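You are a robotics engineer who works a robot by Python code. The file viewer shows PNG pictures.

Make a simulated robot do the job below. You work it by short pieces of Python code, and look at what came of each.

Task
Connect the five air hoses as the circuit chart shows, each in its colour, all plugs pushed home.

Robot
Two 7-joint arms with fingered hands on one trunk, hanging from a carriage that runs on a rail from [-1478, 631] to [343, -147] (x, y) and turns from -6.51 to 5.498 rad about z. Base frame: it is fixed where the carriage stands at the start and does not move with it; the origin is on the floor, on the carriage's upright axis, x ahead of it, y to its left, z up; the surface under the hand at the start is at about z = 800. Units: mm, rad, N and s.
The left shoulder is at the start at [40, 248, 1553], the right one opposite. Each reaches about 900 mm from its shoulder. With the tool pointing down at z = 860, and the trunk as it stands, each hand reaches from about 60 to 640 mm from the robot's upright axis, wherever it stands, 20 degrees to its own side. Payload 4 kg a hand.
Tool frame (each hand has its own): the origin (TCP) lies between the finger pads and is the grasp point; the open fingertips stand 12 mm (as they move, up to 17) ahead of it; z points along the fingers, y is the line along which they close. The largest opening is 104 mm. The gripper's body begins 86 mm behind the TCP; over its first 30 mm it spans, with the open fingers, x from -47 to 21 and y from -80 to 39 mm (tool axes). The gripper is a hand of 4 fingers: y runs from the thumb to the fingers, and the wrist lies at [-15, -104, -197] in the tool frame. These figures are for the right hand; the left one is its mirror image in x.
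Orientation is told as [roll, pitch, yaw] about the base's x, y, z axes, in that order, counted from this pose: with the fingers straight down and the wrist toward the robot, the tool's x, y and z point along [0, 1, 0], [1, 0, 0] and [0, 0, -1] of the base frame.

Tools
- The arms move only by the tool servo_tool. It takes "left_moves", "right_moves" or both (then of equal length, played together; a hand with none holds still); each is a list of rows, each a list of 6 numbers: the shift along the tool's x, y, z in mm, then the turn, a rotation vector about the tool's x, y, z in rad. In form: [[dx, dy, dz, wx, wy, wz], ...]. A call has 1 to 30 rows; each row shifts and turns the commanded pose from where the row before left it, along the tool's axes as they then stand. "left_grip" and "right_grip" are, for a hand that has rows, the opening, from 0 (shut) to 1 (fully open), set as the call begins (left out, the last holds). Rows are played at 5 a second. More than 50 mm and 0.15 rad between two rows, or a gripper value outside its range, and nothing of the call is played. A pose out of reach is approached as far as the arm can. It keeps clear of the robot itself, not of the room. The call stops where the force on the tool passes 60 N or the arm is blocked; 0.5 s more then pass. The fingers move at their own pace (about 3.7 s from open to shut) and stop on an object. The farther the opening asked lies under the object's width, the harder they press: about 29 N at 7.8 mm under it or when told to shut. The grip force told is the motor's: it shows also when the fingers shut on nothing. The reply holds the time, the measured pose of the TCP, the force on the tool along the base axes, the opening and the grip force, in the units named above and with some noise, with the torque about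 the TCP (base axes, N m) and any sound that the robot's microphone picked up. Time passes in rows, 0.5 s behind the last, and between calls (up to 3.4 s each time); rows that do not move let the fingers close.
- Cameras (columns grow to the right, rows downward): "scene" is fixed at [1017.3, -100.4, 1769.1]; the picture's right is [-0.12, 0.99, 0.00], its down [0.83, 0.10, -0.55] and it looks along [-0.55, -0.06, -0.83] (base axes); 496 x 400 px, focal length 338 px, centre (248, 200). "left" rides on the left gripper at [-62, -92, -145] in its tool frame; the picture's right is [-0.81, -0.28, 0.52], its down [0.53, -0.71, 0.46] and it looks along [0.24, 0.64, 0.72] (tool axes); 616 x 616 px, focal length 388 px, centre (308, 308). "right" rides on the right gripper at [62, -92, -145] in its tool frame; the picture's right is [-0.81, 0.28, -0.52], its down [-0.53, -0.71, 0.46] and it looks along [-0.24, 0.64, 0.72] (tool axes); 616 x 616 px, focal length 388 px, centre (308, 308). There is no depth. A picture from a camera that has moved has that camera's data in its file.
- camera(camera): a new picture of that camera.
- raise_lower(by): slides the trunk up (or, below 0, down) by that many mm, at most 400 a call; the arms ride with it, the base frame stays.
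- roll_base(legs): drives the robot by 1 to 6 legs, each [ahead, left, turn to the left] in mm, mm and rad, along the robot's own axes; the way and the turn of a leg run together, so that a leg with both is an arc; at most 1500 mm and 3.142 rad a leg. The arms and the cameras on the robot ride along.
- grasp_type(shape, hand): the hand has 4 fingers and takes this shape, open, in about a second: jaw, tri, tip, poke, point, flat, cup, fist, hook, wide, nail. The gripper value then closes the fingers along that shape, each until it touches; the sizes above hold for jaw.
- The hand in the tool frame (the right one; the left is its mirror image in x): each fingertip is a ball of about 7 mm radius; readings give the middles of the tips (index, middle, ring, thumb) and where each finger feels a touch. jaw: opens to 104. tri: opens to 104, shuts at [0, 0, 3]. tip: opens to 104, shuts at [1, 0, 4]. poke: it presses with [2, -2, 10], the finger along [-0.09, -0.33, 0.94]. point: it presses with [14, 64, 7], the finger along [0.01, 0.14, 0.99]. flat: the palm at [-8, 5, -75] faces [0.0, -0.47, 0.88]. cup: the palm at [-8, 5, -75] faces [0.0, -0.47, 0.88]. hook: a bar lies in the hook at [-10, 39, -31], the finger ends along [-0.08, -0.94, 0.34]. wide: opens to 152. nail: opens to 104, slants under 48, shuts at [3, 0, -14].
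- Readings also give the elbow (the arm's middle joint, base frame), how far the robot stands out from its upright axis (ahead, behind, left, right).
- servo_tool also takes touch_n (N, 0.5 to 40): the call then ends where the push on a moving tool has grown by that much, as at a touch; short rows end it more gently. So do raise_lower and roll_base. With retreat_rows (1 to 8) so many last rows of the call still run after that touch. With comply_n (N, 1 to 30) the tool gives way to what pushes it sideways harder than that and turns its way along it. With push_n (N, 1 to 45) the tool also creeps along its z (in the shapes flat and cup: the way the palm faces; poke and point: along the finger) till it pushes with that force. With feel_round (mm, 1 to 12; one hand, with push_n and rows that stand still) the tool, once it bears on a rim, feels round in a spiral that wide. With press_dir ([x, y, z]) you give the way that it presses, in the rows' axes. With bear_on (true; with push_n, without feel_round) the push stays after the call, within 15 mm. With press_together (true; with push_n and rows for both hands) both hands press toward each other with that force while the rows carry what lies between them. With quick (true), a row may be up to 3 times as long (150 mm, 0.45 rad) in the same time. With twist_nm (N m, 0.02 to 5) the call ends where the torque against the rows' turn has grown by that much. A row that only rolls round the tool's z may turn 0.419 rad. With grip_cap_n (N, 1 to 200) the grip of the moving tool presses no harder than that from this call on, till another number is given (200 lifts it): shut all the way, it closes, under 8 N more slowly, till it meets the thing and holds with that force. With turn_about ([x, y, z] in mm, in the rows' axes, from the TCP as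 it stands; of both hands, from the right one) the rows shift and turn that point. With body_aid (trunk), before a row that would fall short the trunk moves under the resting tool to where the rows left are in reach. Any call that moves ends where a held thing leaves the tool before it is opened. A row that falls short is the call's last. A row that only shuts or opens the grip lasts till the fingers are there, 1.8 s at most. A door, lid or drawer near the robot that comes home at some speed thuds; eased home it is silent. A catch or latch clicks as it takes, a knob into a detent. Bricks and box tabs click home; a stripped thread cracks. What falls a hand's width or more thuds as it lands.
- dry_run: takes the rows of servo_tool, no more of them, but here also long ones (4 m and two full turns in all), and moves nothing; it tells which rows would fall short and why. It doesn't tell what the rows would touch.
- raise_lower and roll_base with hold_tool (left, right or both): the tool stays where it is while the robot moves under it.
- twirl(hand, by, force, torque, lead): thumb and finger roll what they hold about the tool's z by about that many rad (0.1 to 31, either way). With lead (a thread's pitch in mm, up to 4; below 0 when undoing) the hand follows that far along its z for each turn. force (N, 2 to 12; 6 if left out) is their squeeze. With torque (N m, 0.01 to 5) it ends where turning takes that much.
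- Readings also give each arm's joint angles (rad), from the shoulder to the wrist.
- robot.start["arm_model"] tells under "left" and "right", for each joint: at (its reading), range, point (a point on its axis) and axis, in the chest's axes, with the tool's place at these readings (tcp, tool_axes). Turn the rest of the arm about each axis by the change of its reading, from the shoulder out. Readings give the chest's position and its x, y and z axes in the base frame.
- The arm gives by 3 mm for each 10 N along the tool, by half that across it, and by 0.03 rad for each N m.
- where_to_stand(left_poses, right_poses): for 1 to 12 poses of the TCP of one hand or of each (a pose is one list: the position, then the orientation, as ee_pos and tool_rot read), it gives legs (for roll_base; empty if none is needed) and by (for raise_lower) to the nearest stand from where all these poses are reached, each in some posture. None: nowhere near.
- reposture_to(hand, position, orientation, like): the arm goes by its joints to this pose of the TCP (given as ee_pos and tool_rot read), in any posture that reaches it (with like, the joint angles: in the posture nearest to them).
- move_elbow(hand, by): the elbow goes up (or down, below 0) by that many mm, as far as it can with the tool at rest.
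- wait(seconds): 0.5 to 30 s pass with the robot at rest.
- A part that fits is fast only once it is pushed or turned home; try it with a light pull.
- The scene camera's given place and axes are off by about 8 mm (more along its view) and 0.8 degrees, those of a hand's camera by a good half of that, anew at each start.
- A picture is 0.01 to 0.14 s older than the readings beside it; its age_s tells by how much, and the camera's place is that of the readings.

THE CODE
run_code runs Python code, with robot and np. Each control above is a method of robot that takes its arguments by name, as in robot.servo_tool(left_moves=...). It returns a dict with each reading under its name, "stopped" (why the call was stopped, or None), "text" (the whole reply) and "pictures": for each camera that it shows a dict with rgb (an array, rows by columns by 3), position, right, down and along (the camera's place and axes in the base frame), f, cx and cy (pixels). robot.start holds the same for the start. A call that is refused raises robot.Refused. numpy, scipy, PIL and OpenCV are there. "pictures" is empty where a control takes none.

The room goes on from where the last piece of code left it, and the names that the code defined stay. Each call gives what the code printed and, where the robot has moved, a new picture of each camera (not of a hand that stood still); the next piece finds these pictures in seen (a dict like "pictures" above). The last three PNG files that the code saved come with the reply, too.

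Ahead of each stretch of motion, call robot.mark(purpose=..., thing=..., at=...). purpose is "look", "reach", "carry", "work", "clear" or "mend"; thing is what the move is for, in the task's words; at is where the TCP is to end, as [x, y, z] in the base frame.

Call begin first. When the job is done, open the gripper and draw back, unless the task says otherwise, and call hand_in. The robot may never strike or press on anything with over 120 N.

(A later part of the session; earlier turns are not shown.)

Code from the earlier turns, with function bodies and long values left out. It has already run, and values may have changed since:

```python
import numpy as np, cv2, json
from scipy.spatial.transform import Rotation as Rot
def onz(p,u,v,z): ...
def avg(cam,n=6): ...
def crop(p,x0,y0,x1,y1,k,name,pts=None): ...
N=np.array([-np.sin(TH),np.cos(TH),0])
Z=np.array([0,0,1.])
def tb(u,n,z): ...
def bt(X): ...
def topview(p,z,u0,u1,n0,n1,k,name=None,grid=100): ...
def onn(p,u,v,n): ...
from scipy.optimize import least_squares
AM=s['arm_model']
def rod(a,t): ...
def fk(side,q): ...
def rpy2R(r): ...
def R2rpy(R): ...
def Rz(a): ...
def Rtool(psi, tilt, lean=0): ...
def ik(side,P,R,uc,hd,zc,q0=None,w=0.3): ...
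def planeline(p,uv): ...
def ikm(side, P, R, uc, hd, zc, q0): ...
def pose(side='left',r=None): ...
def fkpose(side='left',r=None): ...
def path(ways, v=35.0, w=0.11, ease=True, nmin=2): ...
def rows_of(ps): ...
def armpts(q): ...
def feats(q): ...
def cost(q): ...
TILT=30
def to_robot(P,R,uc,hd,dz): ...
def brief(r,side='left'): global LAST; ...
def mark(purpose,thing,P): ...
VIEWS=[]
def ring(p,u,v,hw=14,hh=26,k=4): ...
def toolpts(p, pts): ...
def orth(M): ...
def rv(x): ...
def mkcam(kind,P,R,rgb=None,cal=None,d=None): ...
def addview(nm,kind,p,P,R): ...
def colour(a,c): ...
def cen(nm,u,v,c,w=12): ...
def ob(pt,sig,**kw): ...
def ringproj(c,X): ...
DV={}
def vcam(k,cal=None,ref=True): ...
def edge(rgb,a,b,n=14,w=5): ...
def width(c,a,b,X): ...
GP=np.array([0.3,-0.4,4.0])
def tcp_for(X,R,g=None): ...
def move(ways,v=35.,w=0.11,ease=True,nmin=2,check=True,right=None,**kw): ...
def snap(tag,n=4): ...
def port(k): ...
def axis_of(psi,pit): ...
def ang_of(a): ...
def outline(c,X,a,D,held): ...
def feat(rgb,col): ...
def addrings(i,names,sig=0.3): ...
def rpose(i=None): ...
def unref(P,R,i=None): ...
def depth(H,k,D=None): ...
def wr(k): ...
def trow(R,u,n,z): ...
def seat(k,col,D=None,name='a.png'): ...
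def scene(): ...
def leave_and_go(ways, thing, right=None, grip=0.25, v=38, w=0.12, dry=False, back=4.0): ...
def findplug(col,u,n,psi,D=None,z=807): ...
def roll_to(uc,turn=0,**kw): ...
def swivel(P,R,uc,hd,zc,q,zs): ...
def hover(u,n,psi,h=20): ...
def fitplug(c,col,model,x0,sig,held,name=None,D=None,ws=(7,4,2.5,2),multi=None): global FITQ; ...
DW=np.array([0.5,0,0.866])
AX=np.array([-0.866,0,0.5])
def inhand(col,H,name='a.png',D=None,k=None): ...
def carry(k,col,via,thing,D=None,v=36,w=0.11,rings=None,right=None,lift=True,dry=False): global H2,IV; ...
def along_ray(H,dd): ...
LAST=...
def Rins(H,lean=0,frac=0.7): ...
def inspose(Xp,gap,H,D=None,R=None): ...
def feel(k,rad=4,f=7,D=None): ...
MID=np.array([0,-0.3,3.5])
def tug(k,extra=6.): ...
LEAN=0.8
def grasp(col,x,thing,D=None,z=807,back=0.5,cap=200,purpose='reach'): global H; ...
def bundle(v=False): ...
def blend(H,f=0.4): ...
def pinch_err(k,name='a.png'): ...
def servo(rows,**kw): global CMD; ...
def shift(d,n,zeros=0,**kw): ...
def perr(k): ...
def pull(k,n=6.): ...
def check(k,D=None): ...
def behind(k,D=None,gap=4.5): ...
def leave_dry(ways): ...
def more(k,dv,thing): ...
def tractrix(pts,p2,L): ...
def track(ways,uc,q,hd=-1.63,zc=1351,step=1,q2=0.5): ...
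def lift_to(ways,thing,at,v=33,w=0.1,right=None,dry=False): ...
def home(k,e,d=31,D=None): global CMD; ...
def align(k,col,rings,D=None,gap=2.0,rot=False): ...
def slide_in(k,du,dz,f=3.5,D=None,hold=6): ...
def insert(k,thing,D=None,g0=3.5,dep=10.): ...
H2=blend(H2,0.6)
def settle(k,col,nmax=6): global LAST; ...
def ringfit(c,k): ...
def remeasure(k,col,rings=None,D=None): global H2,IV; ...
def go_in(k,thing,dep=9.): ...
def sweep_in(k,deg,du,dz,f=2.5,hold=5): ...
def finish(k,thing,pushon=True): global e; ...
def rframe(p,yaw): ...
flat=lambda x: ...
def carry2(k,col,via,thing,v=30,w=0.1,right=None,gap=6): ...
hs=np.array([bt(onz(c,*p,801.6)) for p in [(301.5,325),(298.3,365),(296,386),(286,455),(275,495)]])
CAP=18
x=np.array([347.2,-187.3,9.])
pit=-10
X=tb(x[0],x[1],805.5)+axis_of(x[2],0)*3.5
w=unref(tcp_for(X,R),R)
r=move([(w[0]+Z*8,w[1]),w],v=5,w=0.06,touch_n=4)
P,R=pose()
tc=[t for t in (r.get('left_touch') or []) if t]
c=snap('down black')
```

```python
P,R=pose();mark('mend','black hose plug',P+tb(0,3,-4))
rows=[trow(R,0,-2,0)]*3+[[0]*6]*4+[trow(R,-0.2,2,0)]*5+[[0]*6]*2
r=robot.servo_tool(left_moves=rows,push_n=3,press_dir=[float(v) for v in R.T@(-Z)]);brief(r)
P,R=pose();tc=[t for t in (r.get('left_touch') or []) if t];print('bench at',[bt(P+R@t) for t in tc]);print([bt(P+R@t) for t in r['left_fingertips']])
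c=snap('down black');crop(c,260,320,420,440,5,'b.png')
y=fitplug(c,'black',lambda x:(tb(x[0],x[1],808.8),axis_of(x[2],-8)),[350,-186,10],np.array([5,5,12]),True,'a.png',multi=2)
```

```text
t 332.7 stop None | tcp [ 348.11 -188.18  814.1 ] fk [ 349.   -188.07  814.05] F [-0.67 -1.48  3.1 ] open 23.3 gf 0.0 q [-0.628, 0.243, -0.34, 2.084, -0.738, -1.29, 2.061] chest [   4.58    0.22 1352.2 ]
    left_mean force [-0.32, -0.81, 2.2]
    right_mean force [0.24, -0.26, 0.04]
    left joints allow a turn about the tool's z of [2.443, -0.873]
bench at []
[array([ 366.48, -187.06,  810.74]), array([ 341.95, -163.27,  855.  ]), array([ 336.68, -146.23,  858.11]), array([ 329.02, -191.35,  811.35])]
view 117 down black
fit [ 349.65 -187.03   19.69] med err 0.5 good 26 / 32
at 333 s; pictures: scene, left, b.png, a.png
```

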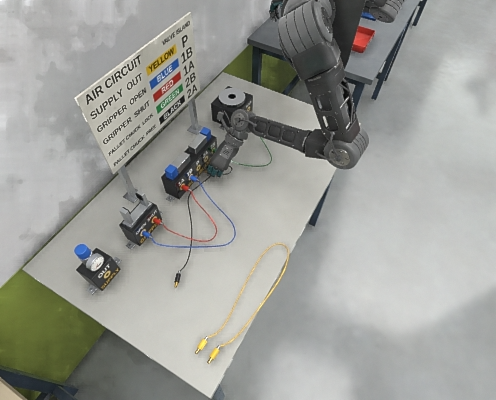

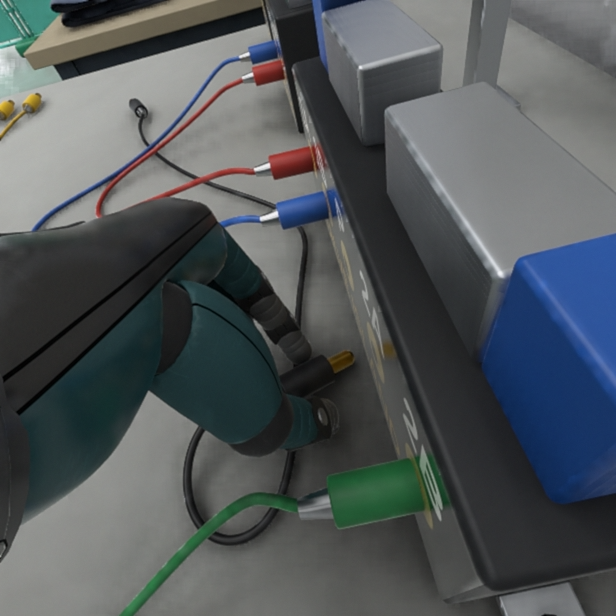

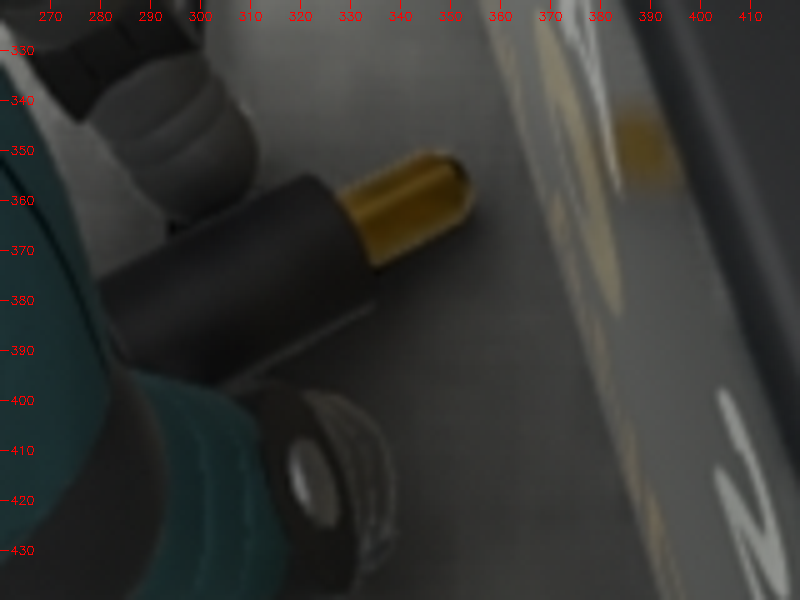

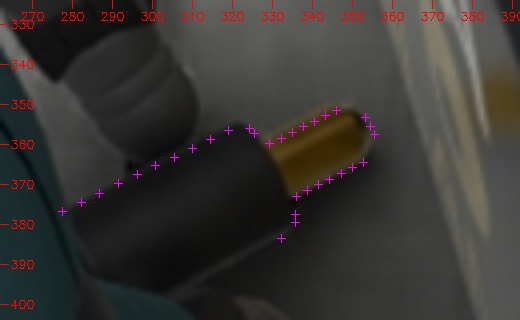

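```python
P,R=pose();mark('mend','black hose plug',P)
R2=Rz(np.radians(9))@R;P2=P+R@MID-R2@MID+tb(1.5,0,-0.7)
r=move([(P2,R2)],v=5,w=0.08,nmin=2)
P,R=pose()
r=robot.servo_tool(left_moves=[trow(R,0,0,-0.5)]*3+[[0]*6]*5,left_grip=0.0,grip_cap_n=CAP);brief(r);print(r['left_fingertips'],r.get('left_touch'))
c=snap('gripped black');crop(c,260,320,420,440,5,'b.png')
y=fitplug(c,'black',lambda x:(tb(x[0],x[1],808.5),axis_of(x[2],-7)),[350,-187,18],np.array([5,5,12]),True,'a.png',multi=2)
P,R=pose();H=dict(X=R.T@(tb(y[0],y[1],808.5)-P),a=R.T@axis_of(y[2],-7));print(H,'depth',H['X']@DW)
```

```text
t 334.0 stop None | tcp [ 349.98 -189.01  813.  ] fk [ 350.31 -189.04  814.4 ] F [-0.1  -3.09  4.6 ] open 22.0 gf 0.0 q [-0.572, 0.208, -0.367, 2.049, -0.757, -1.421, 2.164] chest [   5.13   -0.31 1353.3 ]
    left joints allow a turn about the tool's z of [6.283, -0.873]
t 336.4 stop None | tcp [ 351.57 -188.66  815.5 ] fk [ 351.41 -187.96  814.36] F [ 3.26 -0.24  7.7 ] open 5.2 gf 17.9 q [-0.574, 0.208, -0.365, 2.049, -0.759, -1.422, 2.164] chest [   4.88   -0.74 1353.3 ]
    left_mean force [2.92, -1.35, 7.65]
    left_touch [[-0.5, 9.9, 5.7], None, None, [1.5, -5.9, 2.5]]
    right_mean force [0.06, -0.15, -0.2]
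    left joints allow a turn about the tool's z of [6.283, -0.873]
[[-0.1, 12.9, 4.9], [8.4, -2.4, -59.4], [25.0, -4.0, -66.3], [0.5, -11.6, 2.5]] [[-0.5, 9.9, 5.7], None, None, [1.5, -5.9, 2.5]]
view 118 gripped black
fit [ 352.89 -184.14   17.28] med err 0.21 good 28 / 32
{'X': array([6.17, 2.64, 5.11]), 'a': array([-0.88,  0.01,  0.47])} depth 7.513272519217649
at 336 s; pictures: scene, left, b.png, a.png
```

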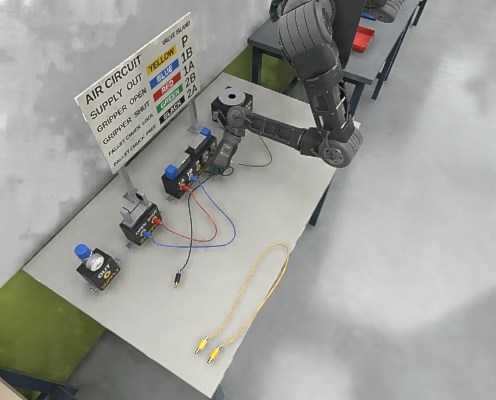

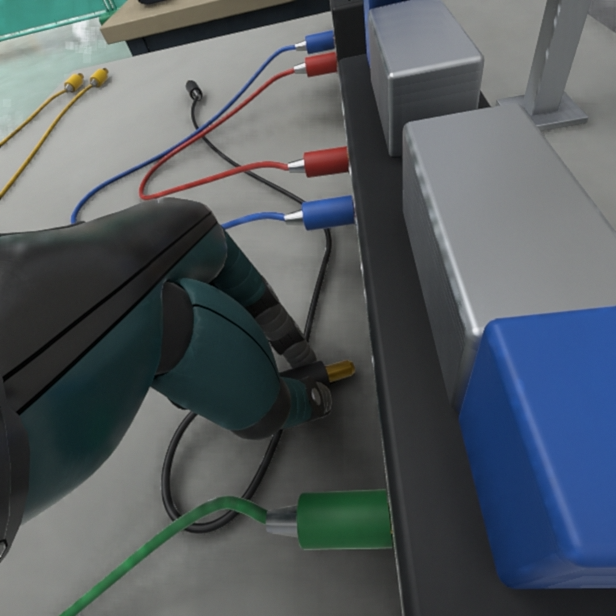

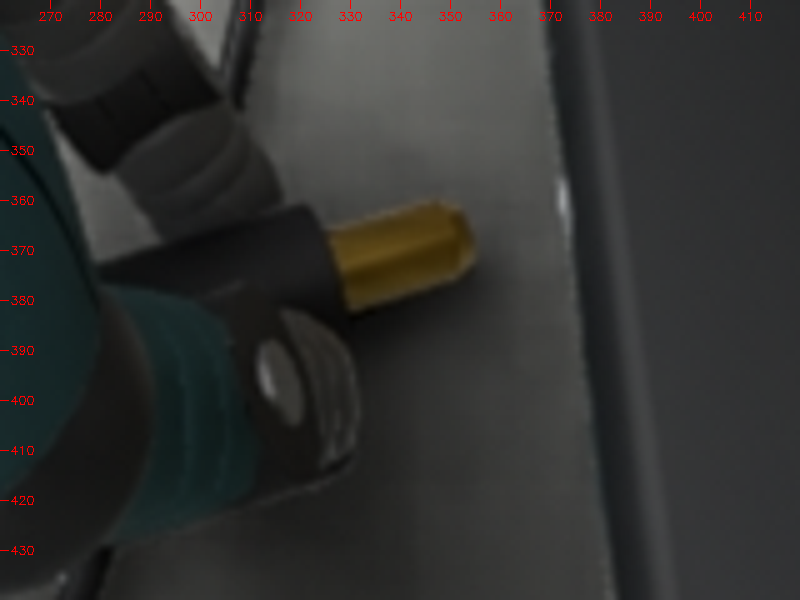

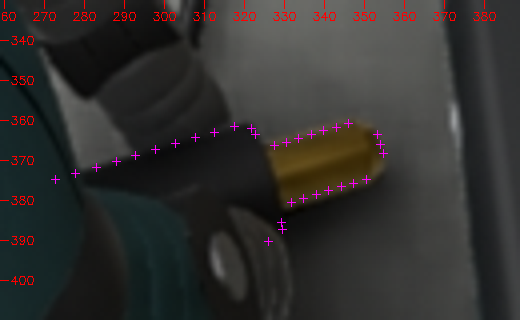

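```python
k='A2';col='black';thing='black hose plug to 2A'
H=dict(X=H['X']-1.3*DW,a=H['a'])
P,R=pose(); Pi,Ri=inspose(port(k),9,dict(X=H['X']+0.3*DW-np.array([0,1.5,0]),a=np.array([-.88,-0.03,.474])))
r=lift_to([(P+tb(-4,6,24),R),(Pi+N*6,Ri),(Pi,Ri)],thing,Pi,v=12,w=0.07)
print(r['left_fingertips'])
settle(k,col); remeasure(k,col)
```

```text
11 rows every row is in reach

t 338.8 stop None | tcp [ 331.45 -184.32  848.  ] fk [ 332.99 -185.03  848.9 ] F [-0.04 -0.67 -0.1 ] open 5.1 gf 18.0 q [-0.726, 0.387, -0.401, 2.197, -0.803, -1.196, 2.199] chest [   4.8    -1.32 1354.5 ]
    left_touch [[-0.2, 8.4, 5.4], None, None, [0.8, -5.7, 4.5]]
    left joints allow a turn about the tool's z of [2.618, -1.222]
[ 294.01  257.93 1107.6 ]
[[0.8, 12.5, 5.1], [8.4, -2.4, -59.4], [25.0, -4.0, -66.3], [0.5, -11.6, 2.5]]
view 119 w
339.3 [-18.5    2.22  18.32] 17.8 [0.5, -11.6, 2.5]
view 120 w
339.8 [-18.4    2.31  18.49] 17.6 [0.5, -11.6, 2.5]
view 121 pre A2
ring offset [-1.5   0.25] pose fix [-0.1  -0.74  0.04]
fit [-0.28  0.32 -0.9   1.52  0.08] med err 0.17 good 30 / 32
plug psi,pitch [ 2.8 -1.9] tip [ 335.25 -209.54  840.34]
port [ 335.19 -219.64  843.87] tip-port [ 0.07 10.1  -3.53]
{'X': array([5.92, 1.65, 4.12]), 'a': array([-0.86,  0.03,  0.51])}
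at 340 s; pictures: scene, left, a.png
```

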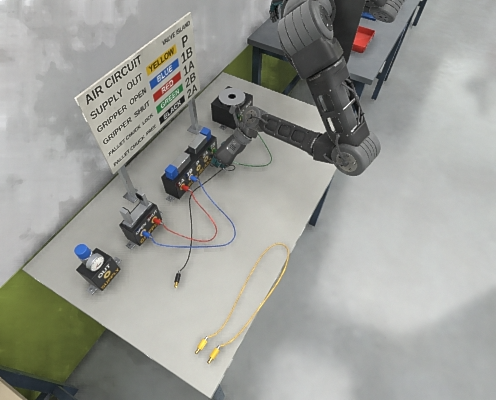

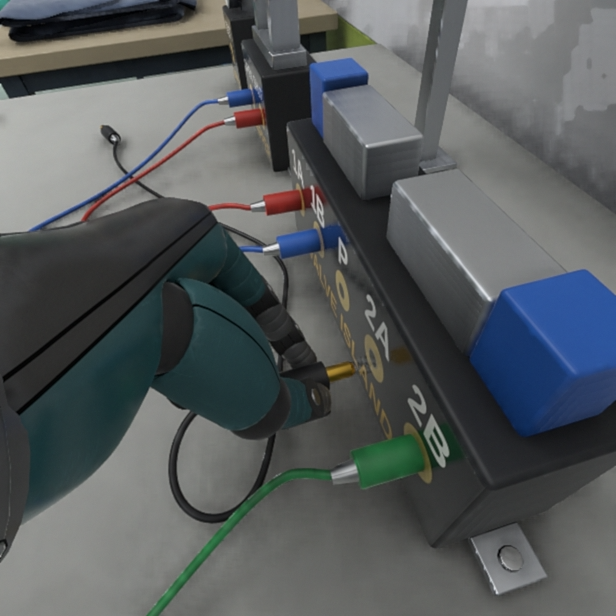

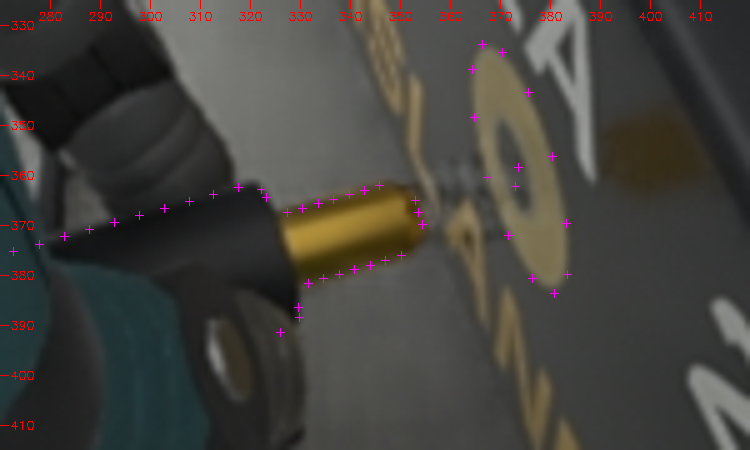

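```python
def near(k,col,thing,gap=3.,zo=0.,n=3):
    P,R=pose();e=depth(H2,k);print('before',e);mark('carry',thing,P+tb(-e[0],gap-e[1],zo-e[2]))
    r=shift(tb(-e[0],gap-e[1],zo-e[2]),n,touch_n=3);print(r['left_fingertips'])
    remeasure(k,col);print('now',depth(H2,k))
near(k,col,thing)
```

```text
before [ 0.07 10.1  -3.53]
t 340.9 stop None | tcp [ 333.3  -192.22  851.7 ] fk [ 333.22 -192.99  851.68] F [-0.07 -0.35  0.4 ] open 5.1 gf 18.0 q [-0.703, 0.375, -0.403, 2.196, -0.792, -1.208, 2.176] chest [   4.86   -1.19 1354.6 ]
    left_touch [[0.0, 9.0, 4.6], None, None, [0.2, -6.2, 4.3]]
    left joints allow a turn about the tool's z of [2.618, -1.222]
[[0.8, 12.5, 5.1], [8.4, -2.4, -59.4], [25.0, -4.0, -66.3], [0.5, -11.6, 2.5]]
view 122 pre A2
ring offset [ 0.25 -3.5 ] pose fix [-1.21  0.52 -1.13]
fit [-0.38 -0.06 -1.33  1.72  0.18] med err 0.17 good 30 / 32
plug psi,pitch [ 3.  -2.3] tip [ 334.88 -216.62  843.34]
port [ 335.19 -219.64  843.87] tip-port [-0.31  3.02 -0.53]
{'X': array([5.82, 1.4 , 3.75]), 'a': array([-0.85,  0.03,  0.52])}
now [-0.31  3.02 -0.53]
at 341 s; pictures: scene, left, a.png
```

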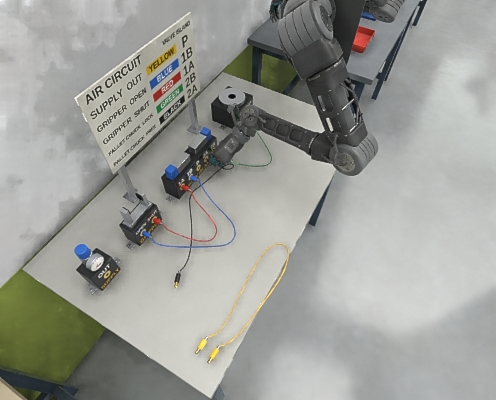

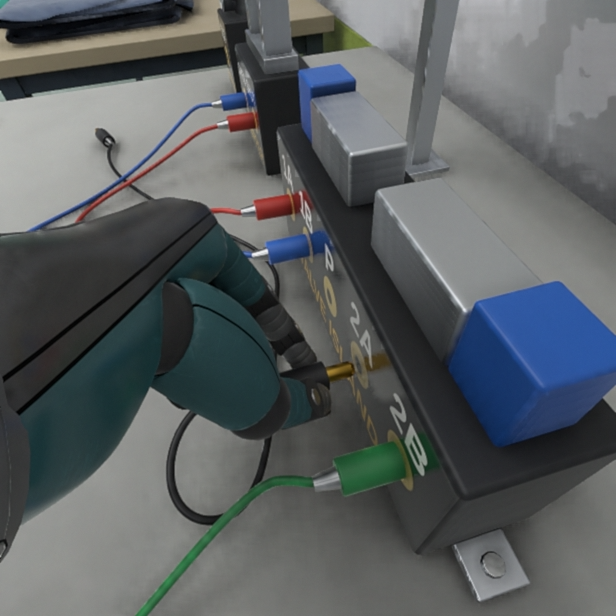

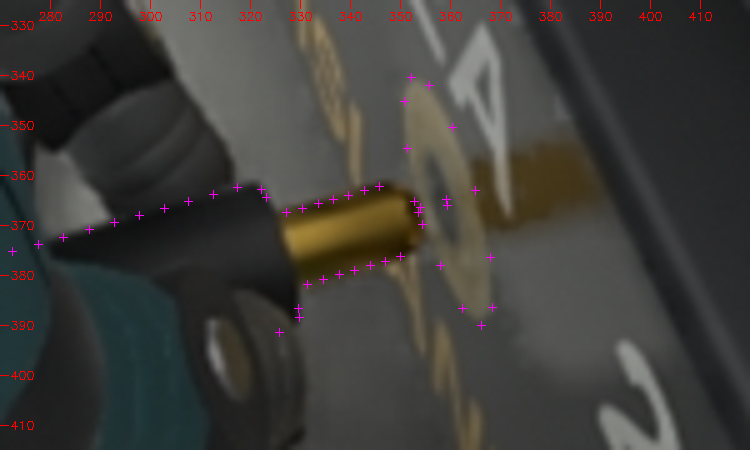

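```python
def enter(k,thing,dep=8.,f=3.5,zo=-0.2):
    P,R=pose();e=depth(H2,k);mark('work',thing,P-N*(e[1]+dep))
    n=int(np.ceil((e[1]+dep)/2.2));s=(e[1]+dep)/n
    rows=[trow(R,-e[0],-s*0.5,zo-e[2])]+[trow(R,0,-s*(n-0.5)/n,0)]*n
    r=servo(rows,touch_n=f);d=depth(H2,k);print('depth',d,r['left_fingertips'])
    c=snap('in '+k);crop(c,280,330,410,410,5,'c.png');return d
d=enter(k,thing)
```

```text
t 343.2 stop stopped in row 7 (left hand): the force on the tool changed by as much as was asked; the commanded pose now lies on the row's line, as far along as the tool got | tcp [ 333.82 -200.05  851.1 ] fk [ 334.39 -200.74  850.02] F [-0.17  0.14  1.4 ] open 4.7 gf 18.1 q [-0.674, 0.379, -0.41, 2.192, -0.775, -1.225, 2.166] chest [   4.29   -0.88 1351.  ]
    left_touch [[-0.5, 9.3, 5.7], None, None, [2.1, -5.8, 2.9]]
    left joints allow a turn about the tool's z of [2.618, -1.047]
    stopped in row 7 (left hand) the force on the tool changed by as much as was asked; the commanded pose now lies on the row's line, as far along as the tool got
depth [ 0.21 -4.81 -1.13] [[0.8, 12.5, 5.1], [8.4, -2.4, -59.4], [25.0, -4.0, -66.3], [1.9, -11.0, 2.9]]
view 123 in A2
at 343 s; pictures: scene, left, c.png
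```

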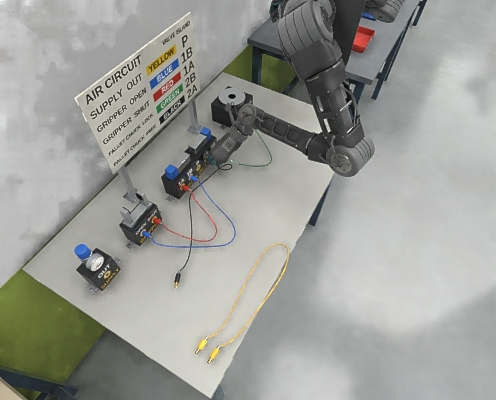

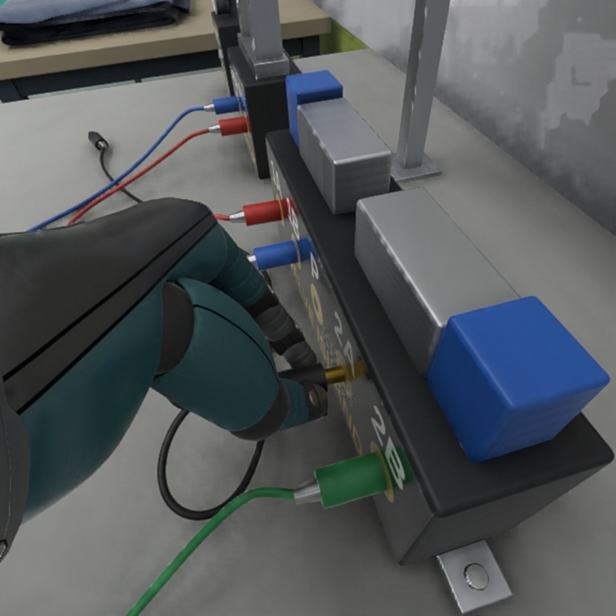

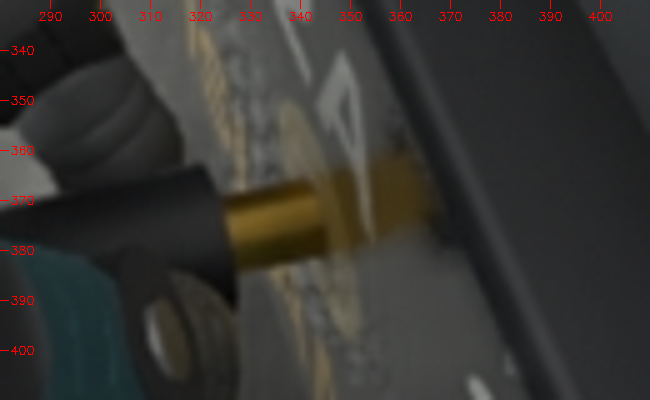

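```python
def push_on(k,f=9):
    d=depth(H2,k);F=bt(LAST['left_contact_force'])
    r=shift(tb(0.4*F[0],-(11+d[1])-5.5,0.2*F[2]-0.3),5,touch_n=f,grip_cap_n=22);d=depth(H2,k);print('depth',d,r['left_fingertips'])
    c=snap('stop '+k);crop(c,280,330,410,410,5,'c.png');return d
d=push_on(k)
```

```text
t 344.9 stop stopped in row 5 (left hand): the force on the tool changed by as much as was asked; the commanded pose now lies on the row's line, as far along as the tool got | tcp [ 333.04 -205.6   851.  ] fk [ 332.9  -206.72  849.58] F [-0.05  4.44  0.3 ] open 4.5 gf 21.6 q [-0.654, 0.363, -0.414, 2.182, -0.771, -1.23, 2.15] chest [   4.5    -0.36 1351.  ]
    left_touch [[-0.2, 9.6, 5.0], None, None, [2.0, -5.6, 3.3]]
    left joints allow a turn about the tool's z of [2.618, -1.047]
    stopped in row 5 (left hand) the force on the tool changed by as much as was asked; the commanded pose now lies on the row's line, as far along as the tool got
depth [ -0.53 -10.32  -1.36] [[-0.9, 12.4, 4.4], [8.4, -2.4, -59.4], [25.0, -4.0, -66.3], [0.7, -9.8, 2.9]]
view 124 stop A2
at 345 s; pictures: scene, left, c.png
```

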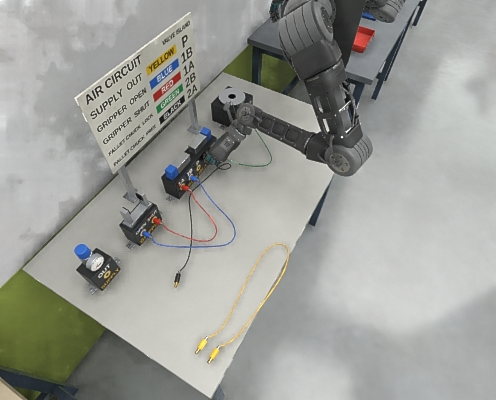

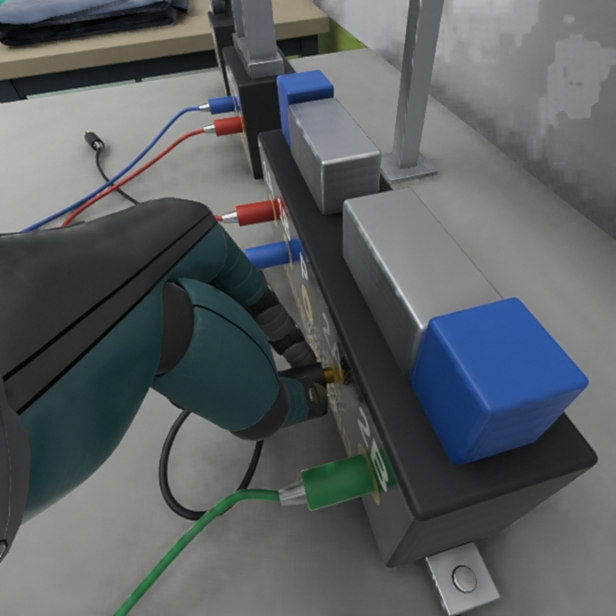

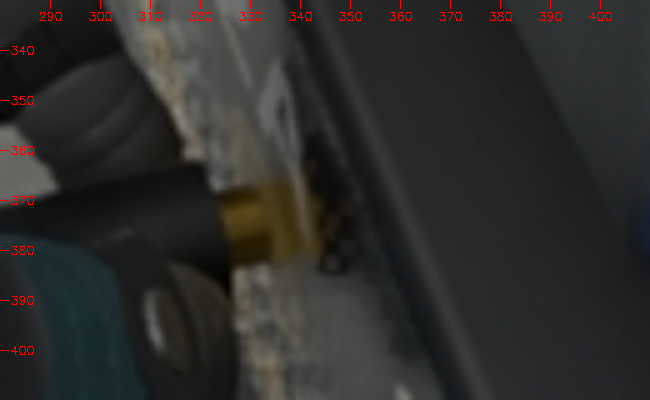

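```python
finish(k,thing,pushon=False)
```

```text
t 348.4 stop None | tcp [ 336.97 -180.44  845.9 ] fk [ 336.58 -182.05  844.74] F [ 0.13 -0.05  0.1 ] open 19.7 gf 0.0 q [-0.747, 0.415, -0.386, 2.199, -0.801, -1.15, 2.222] chest [   4.38   -0.85 1351.  ]
    left joints allow a turn about the tool's z of [2.618, -1.222]
view 125 behind A2
pinch - port [ 0.26 37.96 -2.12]
t 351.7 stop None | tcp [ 337.96 -188.6   840.3 ] fk [ 339.24 -187.72  839.2 ] F [ 6.99 35.06 -5.3 ] open 0.3 gf 28.6 q [-0.679, 0.389, -0.405, 2.164, -0.782, -1.194, 2.178] chest [   5.61    5.44 1351.3 ]
    left_mean force [20.05, 30.06, -4.36]
    left_touch [[-4.0, -0.5, 1.3], None, None, [2.6, -0.3, -3.5]]
    right_mean force [-0.02, 0.01, -0.36]
    left joints allow a turn about the tool's z of [2.618, -1.222]
    heard snap
F [ 6.63 35.52 -4.36] M at hole (Nmm) [-66.  -5.  19.] tips [-2.2, 0.4, 1.4] [8.1, 1.8, -2.0]
view 126 home A2
t 354.1 stop None | tcp [ 336.28 -202.26  849.4 ] fk [ 337.08 -201.93  849.36] F [ 0.58 -0.08 -0.3 ] open 23.1 gf 0.0 q [-0.686, 0.387, -0.396, 2.183, -0.784, -1.171, 2.173] chest [   4.49    0.18 1352.2 ]
    left joints allow a turn about the tool's z of [2.618, -1.222]
pinch - port [-0.41 16.14  1.38]
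t 356.6 stop None | tcp [ 336.99 -202.39  846.8 ] fk [ 336.99 -200.58  847.11] F [ 1.79 -8.26 -0.4 ] open 7.2 gf 28.7 q [-0.686, 0.4, -0.403, 2.175, -0.787, -1.168, 2.196] chest [   4.54    0.31 1352.8 ]
    left_mean force [-2.78, -7.96, -0.23]
    left_touch [[-1.5, 6.1, 3.1], None, None, [-0.5, -8.9, 2.0]]
    right_mean force [0.08, 0.12, -0.64]
    left joints allow a turn about the tool's z of [2.618, -1.222]
F [ 0.57 -8.41 -0.23] M at hole (Nmm) [46. -8. 32.] tips [-1.2, 8.7, 4.1] [-0.5, -14.6, 3.1]
view 127 pull A2
at 357 s; pictures: scene, left, b.png, a.png
```

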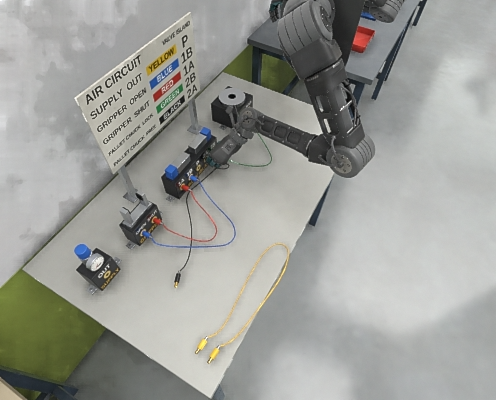

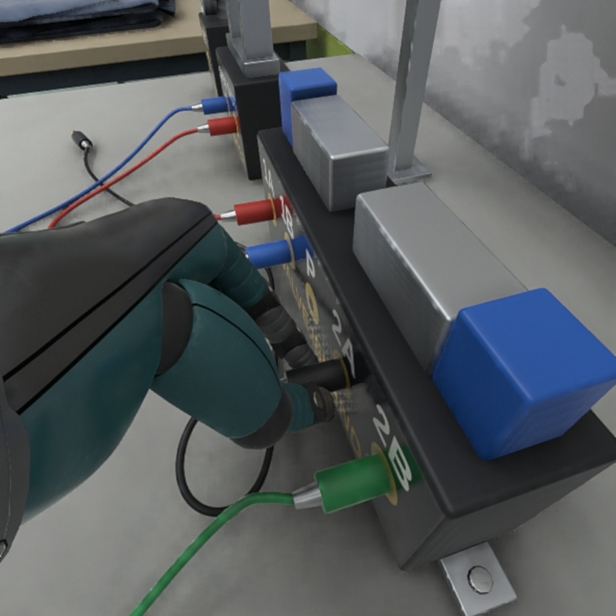

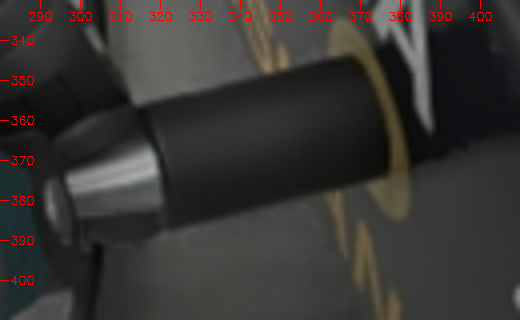

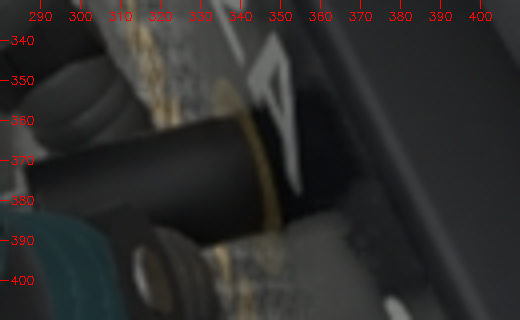

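```python
c=vcam(127)
xb=fitplug(c,'black',lambda x:(tb(x[0],x[1],807),axis_of(x[2],0)),[742.6,-52.2,112.7],np.array([10,10,10]),False,'a.png',ws=(5,3,2))
for psi in (113,105,100,95):
    for tl in (30,24):
        R=Rtool(psi,tl,LEAN);P=tcp_for(tb(742.6,-52.2,809),R)
        print(psi,tl,'wrist',bt(P+R@[15,-104,-197]),'cam',bt(P+R@[-62,-92,-145]))
cs=scene()
topview(cs,805,-60,960,-300,220,1.2,'top.png',100)
crop(cs,100,160,200,260,7,'b.png')
```

```text
fit [738.21 -54.4  117.43] med err 0.61 good 19 / 45
113 30 wrist [ 677.09 -189.49  976.96] cam [ 758.08 -142.87  970.28]
113 24 wrist [ 693.83 -182.39  987.95] cam [ 773.7  -136.24  971.61]
105 30 wrist [ 658.62 -179.04  976.96] cam [ 745.31 -144.14  970.28]
105 24 wrist [ 676.18 -174.33  987.95] cam [ 761.71 -139.75  971.61]
100 30 wrist [ 647.89 -171.24  976.96] cam [ 737.29 -144.03  970.28]
100 24 wrist [ 665.79 -168.08  987.95] cam [ 754.   -141.08  971.61]
95 30 wrist [ 637.87 -162.53  976.96] cam [ 729.3  -143.22  970.28]
95 24 wrist [ 655.98 -160.95  987.95] cam [ 746.21 -141.74  971.61]
at 357 s; pictures: a.png, top.png, b.png
```

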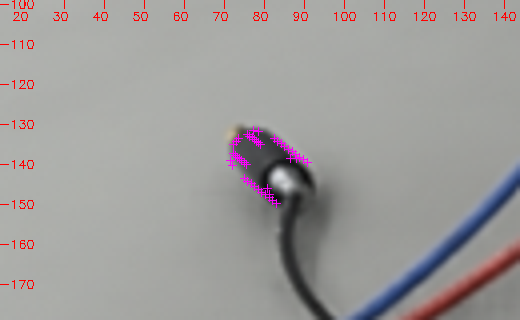

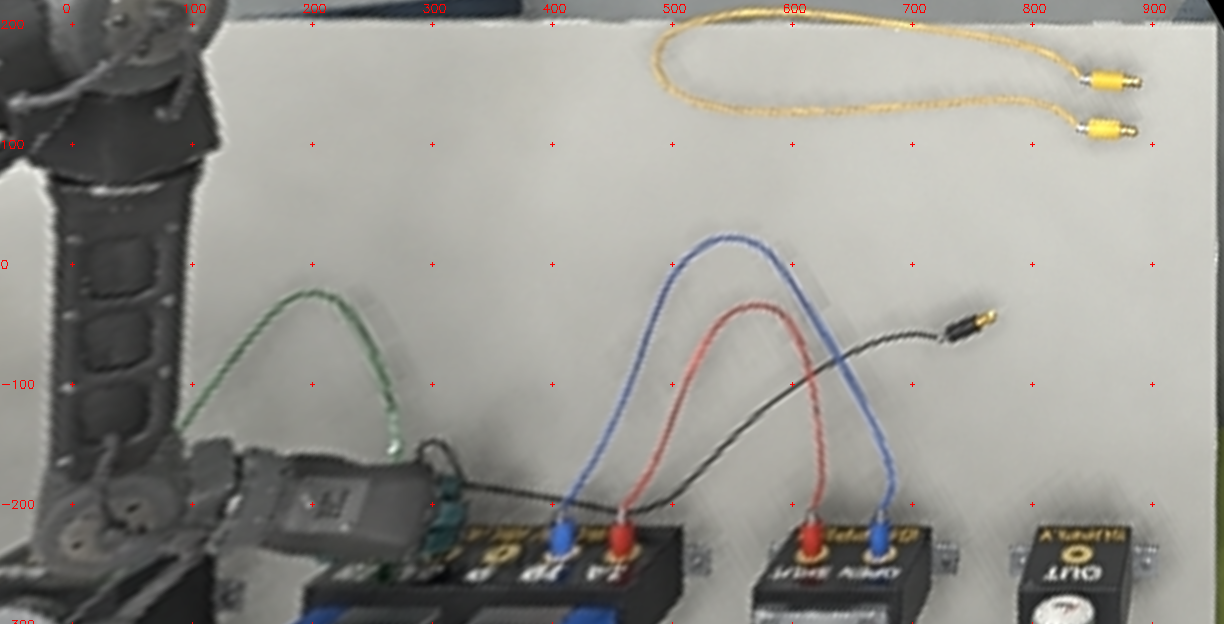

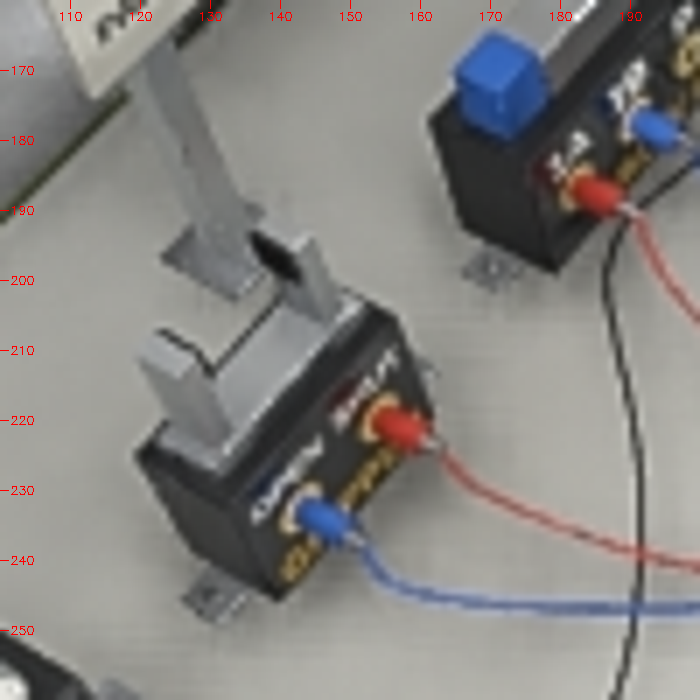

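```python
xb=np.array([742.,-52.5,113.])
ways=[(tb(420,-115,900),Rtool(25,TILT,LEAN)),(tb(590,-50,890),Rtool(72,TILT,LEAN)),(tb(725,-47,858),Rtool(97,TILT,LEAN)),hover(xb[0],xb[1],101,24)]
q=LAST['left_joint_angles'] if 'left_joint_angles' in LAST else None
print([k_ for k_ in LAST if 'left' in k_])
```

```text
['left_ee_pos', 'left_tool_rot', 'left_contact_force', 'left_mean force', 'left_wrist_torque', 'left_opening', 'left_grasp_force', 'left_shape', 'left_fingertips', 'left_touch', 'left_joint angles', 'left_elbow', "left joints allow a turn about the tool's z of", 'trunk travel left (down, up)']
at 357 s; pictures: none, as the robot has not moved
```

```python
q=LAST['left_joint angles']
q1=track([pose()]+ways,5,q,q2=0.35)
Pi,Ri=inspose(port('FREE'),9,dict(X=np.array([2.5,0,4.5]),a=AX))
cw=[(tb(690,35,835),Rtool(85,TILT,LEAN)),(tb(570,65,835),Rtool(60,TILT,LEAN)),(tb(440,35,850),Rtool(40,TILT,LEAN)),(tb(280,-40,885),Rtool(22,TILT,LEAN)),(tb(90,-95,885),Rtool(6,TILT,LEAN)),(Pi+N*28+Z*5,Ri),(Pi,Ri)]
q2_=track([ways[-1]]+cw,5,q1,q2=0.35)
leave_and_go(ways,'black hose second plug',grip=0.25,dry=True)
```

```text
max step 0.18  min margin 0.12  min|q6| 1.19 err 0.0 [ 0.02  0.38  0.41  1.31 -0.41 -1.76  2.65]
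max step 0.86  min margin 0.00  min|q6| 0.76 err 27.6 [-0.63 -0.08 -1.03  1.72 -1.38 -1.53  2.47]
23 rows every row is in reach
at 357 s; pictures: scene
```

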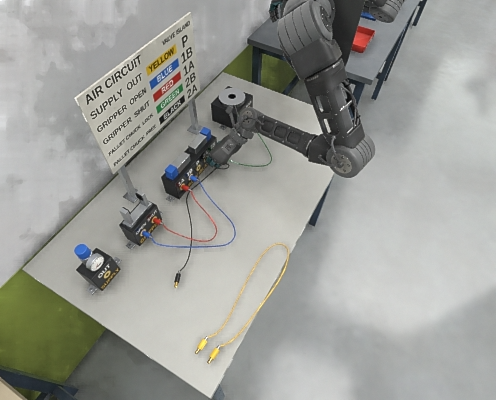

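```python
print(np.array(AM['left']['range']).round(2).tolist())
def tr2(ways,uc,q,hd=-1.624,zc=1351,q2=0.35):
    rg=np.array(AM['left']['range']);C=tb(uc,0,zc);Rc=Rz(hd);q=np.array(q,float)
    for P_,R_ in path(ways,v=36):
        Pl=Rc.T@(P_-C);Rl=Rc.T@R_;qp=q.copy()
        def f(q):
            p,Rr,_=fk('left',q);return np.r_[p-Pl,200*Rot.from_matrix(Rr@Rl.T).as_rotvec(),1.0*(q-qp),0.5*(q[1]-q2)]
        o=least_squares(f,np.clip(q,rg[:,0]+1e-3,rg[:,1]-1e-3),bounds=(rg[:,0],rg[:,1]),max_nfev=25);q=o.x
        print(bt(P_).round(0),q.round(2),np.linalg.norm(o.fun[:6]).round(1),bt(P_+R_@[15,-104,-197]).round(0))
tr2([ways[-1]]+cw,5,q1)
for i,v in enumerate(VIEWS):
    if 'LOCK' in str(v.get('tag')): print(i,v['tag'],v['r']['left_joint angles'],[ (k_,v['r'][k_]) for k_ in v['r'] if 'chest' in k_][:1])
```

```text
[[-1.15, 2.97], [-0.4, 2.57], [-2.57, 2.57], [0.03, 2.51], [-2.86, 2.86], [-2.01, 2.01], [-3.0, 3.0]]
[740. -52. 835.] [ 0.03  0.38  0.4   1.3  -0.42 -1.76  2.65] 0.0 [ 649. -173.  999.]
[735. -40. 835.] [-0.03  0.37  0.42  1.37 -0.41 -1.75  2.62] 0.0 [ 640. -158.  999.]
[723. -16. 835.] [-0.15  0.36  0.44  1.49 -0.38 -1.72  2.58] 0.0 [ 621. -128.  999.]
[705.  14. 835.] [-0.32  0.33  0.48  1.64 -0.35 -1.65  2.54] 0.0 [592. -87. 999.]
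[688.  38. 835.] [-0.46  0.3   0.49  1.75 -0.32 -1.57  2.5 ] 0.0 [566. -52. 999.]
[665.  53. 835.] [-0.6   0.28  0.49  1.85 -0.31 -1.49  2.49] 0.0 [534. -23. 999.]
[634.  62. 835.] [-0.73  0.25  0.46  1.95 -0.32 -1.41  2.49] 0.0 [496.   1. 999.]
[600.  66. 835.] [-0.86  0.22  0.41  2.04 -0.36 -1.33  2.51] 0.0 [456.  20. 999.]
[568.  65. 835.] [-0.96  0.22  0.35  2.1  -0.41 -1.26  2.54] 0.0 [420.  34. 999.]
[536.  61. 837.] [-1.04  0.21  0.28  2.16 -0.49 -1.21  2.57] 0.0 [ 386.   44. 1001.]
[500.  54. 841.] [-1.12  0.21  0.2   2.21 -0.58 -1.17  2.6 ] 0.0 [ 349.   51. 1005.]
[465.  44. 846.] [-1.15  0.02  0.18  2.26 -0.72 -1.03  2.47] 0.0 [ 314.   55. 1010.]
[432.  32. 851.] [-1.15 -0.31  0.23  2.29 -0.82 -0.78  2.23] 0.0 [ 283.   55. 1016.]
[401.  17. 859.] [-1.15 -0.4   0.16  2.3  -0.91 -0.76  2.16] 11.8 [ 254.   50. 1023.]
[370.   2. 868.] [-1.15 -0.4   0.06  2.31 -1.01 -0.83  2.17] 26.8 [ 225.   44. 1032.]
[339. -13. 876.] [-1.15  0.45 -0.37  2.36 -0.97 -1.42  2.75] 0.0 [ 197.   37. 1041.]
[308. -27. 883.] [-1.12  0.42 -0.47  2.36 -1.06 -1.43  2.7 ] 0.0 [ 169.   31. 1047.]
[276. -41. 885.] [-1.09  0.38 -0.56  2.34 -1.14 -1.44  2.66] 0.0 [ 141.   25. 1049.]
[243. -53. 885.] [-1.05  0.33 -0.65  2.3  -1.22 -1.45  2.63] 0.0 [ 111.   20. 1049.]
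[209. -62. 885.] [-1.02  0.29 -0.74  2.25 -1.29 -1.47  2.6 ] 0.0 [  80.   18. 1049.]
[174. -70. 885.] [-0.99  0.24 -0.82  2.19 -1.35 -1.48  2.59] 0.0 [  49.   16. 1049.]
[139. -79. 885.] [-0.95  0.2  -0.89  2.13 -1.41 -1.5   2.57] 0.0 [  19.   13. 1049.]
[106. -89. 885.] [-0.92  0.15 -0.95  2.06 -1.44 -1.51  2.55] 0.0 [  -9.    9. 1049.]
[  75. -103.  883.] [-0.87  0.09 -1.    1.99 -1.46 -1.52  2.52] 0.0 [ -36.    0. 1047.]
[  47. -125.  870.] [-0.8   0.02 -1.03  1.87 -1.46 -1.52  2.51] 0.0 [ -61.  -18. 1033.]
[  27. -150.  856.] [-0.72 -0.04 -1.03  1.77 -1.44 -1.52  2.5 ] 0.0 [ -78.  -39. 1019.]
[  23. -170.  851.] [-0.67 -0.07 -1.03  1.73 -1.41 -1.52  2.48] 0.0 [ -81.  -58. 1014.]
[  24. -182.  849.] [-0.63 -0.08 -1.03  1.72 -1.38 -1.53  2.47] 0.0 [ -80.  -71. 1012.]
60 pre LOCK [-0.623, -0.047, 0.344, 2.1, -0.197, -0.756, 1.262] [('chest position', [-394.1, 168.9, 1352.1])]
61 in LOCK [-0.625, 0.152, 0.208, 2.077, -0.3, -0.853, 1.536] [('chest position', [-393.8, 169.2, 1352.4])]
62 behind LOCK [-0.7, 0.216, 0.216, 2.077, -0.265, -0.77, 1.611] [('chest position', [-394.2, 168.8, 1352.4])]
63 home LOCK [-0.648, 0.204, 0.201, 2.049, -0.284, -0.813, 1.593] [('chest position', [-391.6, 172.7, 1351.6])]
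64 home LOCK [-0.63, 0.218, 0.19, 2.039, -0.283, -0.827, 1.602] [('chest position', [-391.9, 173.1, 1351.4])]
65 pull LOCK [-0.642, 0.209, 0.195, 2.058, -0.272, -0.799, 1.595] [('chest position', [-393.7, 168.7, 1352.8])]
at 357 s; pictures: none, as the robot has not moved
```

```python
cw=[(tb(690,30,835),Rtool(92,TILT,LEAN)),(tb(570,58,835),Rtool(76,TILT,LEAN)),(tb(450,15,850),Rtool(58,TILT,LEAN)),(tb(290,-50,885),Rtool(35,TILT,LEAN)),(tb(90,-100,885),Rtool(8,TILT,LEAN)),(Pi+N*28+Z*5,Ri),(Pi,Ri)]
q2_=track([ways[-1]]+cw,5,q1,q2=0.35)
r=leave_and_go(ways,'black hose second plug',grip=0.25)
print(bt(r['left_elbow']))
xb=findplug('black',*xb)
```

```text
max step 0.14  min margin 0.11  min|q6| 1.49 err 0.0 [-0.59 -0.06 -1.06  1.72 -1.34 -1.57  2.48]
23 rows every row is in reach

t 361.7 stop None | tcp [740.97 -50.92 836.9 ] fk [740.63 -50.72 838.11] F [-0.1  0.5  0.1] open 27.9 gf 0.0 q [0.044, 0.354, 0.438, 1.306, -0.463, -1.752, 2.613] chest [   4.98    0.06 1353.1 ]
    left joints allow a turn about the tool's z of [3.142, -2.967]
[ 383.88   50.34 1050.6 ]
view 128 over black
fit [742.87 -53.95 113.38] med err 0.3 good 26 / 32
at 362 s; pictures: scene, left, a.png
```

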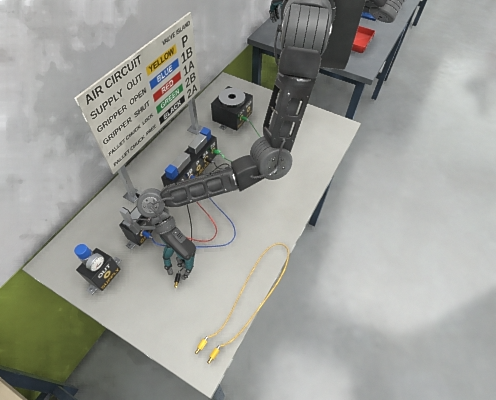

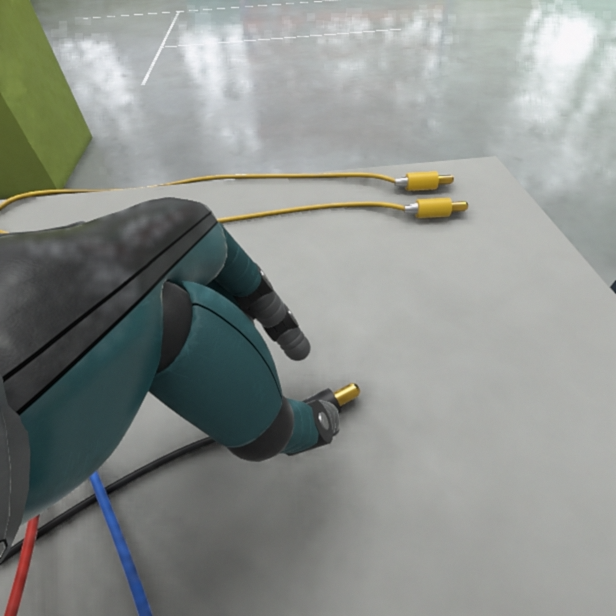

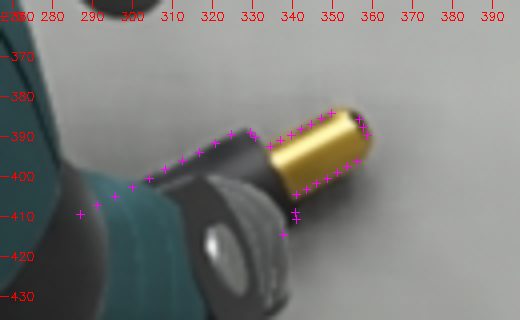

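```python
def grasp(col,x,thing,D=None,z=807,back=0.5,cap=200,purpose='reach',yaw=None):
    global H
    R=Rtool(x[2] if yaw is None else yaw,TILT,LEAN);X=tb(x[0],x[1],805.)-axis_of(x[2],0)*back
    w=unref(tcp_for(X,R),R);mark(purpose,thing,w[0]+[0,0,3])
    r=move([w],v=5,touch_n=4)
    P,R=pose();tc=[t for t in (r.get('left_touch') or []) if t];print('bench at',[bt(P+R@t) for t in tc])
    assert P[2]<816
    r=robot.servo_tool(left_moves=[trow(R,0,0,-0.5)]*3+[[0]*6]*5,left_grip=0.0,grip_cap_n=cap);brief(r);print(r['left_fingertips'])
    c=snap('gripped '+col)
    y=fitplug(c,col,lambda x:(tb(x[0],x[1],z),axis_of(x[2],0)),x,np.array([5,5,12]),True,'a.png',D,multi=2)
    P,R=pose();H=dict(X=R.T@(tb(y[0],y[1],z)-P),a=R.T@axis_of(y[2],0));print(H,'depth',H['X']@DW)
grasp('black',xb,'black hose second plug',cap=CAP,yaw=102,back=-0.5)
```

```text
t 363.7 stop stopped in row 8 (left hand): the force on the tool changed by as much as was asked; the commanded pose now lies on the row's line, as far along as the tool got | tcp [741.24 -53.09 812.4 ] fk [741.01 -52.16 812.93] F [-0.8   0.09  0.6 ] open 28.0 gf 0.1 q [0.08, 0.346, 0.426, 1.199, -0.483, -1.693, 2.669] chest [   5.07    0.1  1353.  ]
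    left_touch [[5.1, 21.1, 10.9], None, None, None]
    left joints allow a turn about the tool's z of [6.283, -2.793]
    stopped in row 8 (left hand) the force on the tool changed by as much as was asked; the commanded pose now lies on the row's line, as far along as the tool got
bench at [array([738.15, -32.26, 800.29])]
t 366.5 stop None | tcp [740.52 -54.71 812.8 ] fk [741.18 -53.23 812.22] F [0.32 0.03 3.1 ] open 9.6 gf 18.1 q [0.082, 0.344, 0.428, 1.197, -0.483, -1.689, 2.67] chest [   5.2     0.05 1353.1 ]
    left_mean force [0.07, -0.28, 2.81]
    left_touch [[-1.2, 6.2, 3.8], None, None, [0.9, -8.1, 3.6]]
    right_mean force [0.09, -0.12, 0.1]
    left joints allow a turn about the tool's z of [6.283, -2.793]
[[-2.6, 10.1, 4.0], [8.7, -2.0, -58.2], [24.8, -4.2, -65.3], [-0.4, -13.2, 1.8]]
view 129 gripped black
fit [742.01 -54.6   99.29] med err 0.21 good 21 / 32
{'X': array([ 1.64, -0.14,  5.76]), 'a': array([-0.86, -0.04,  0.5 ])} depth 5.809309412482661
at 367 s; pictures: scene, left, a.png
```

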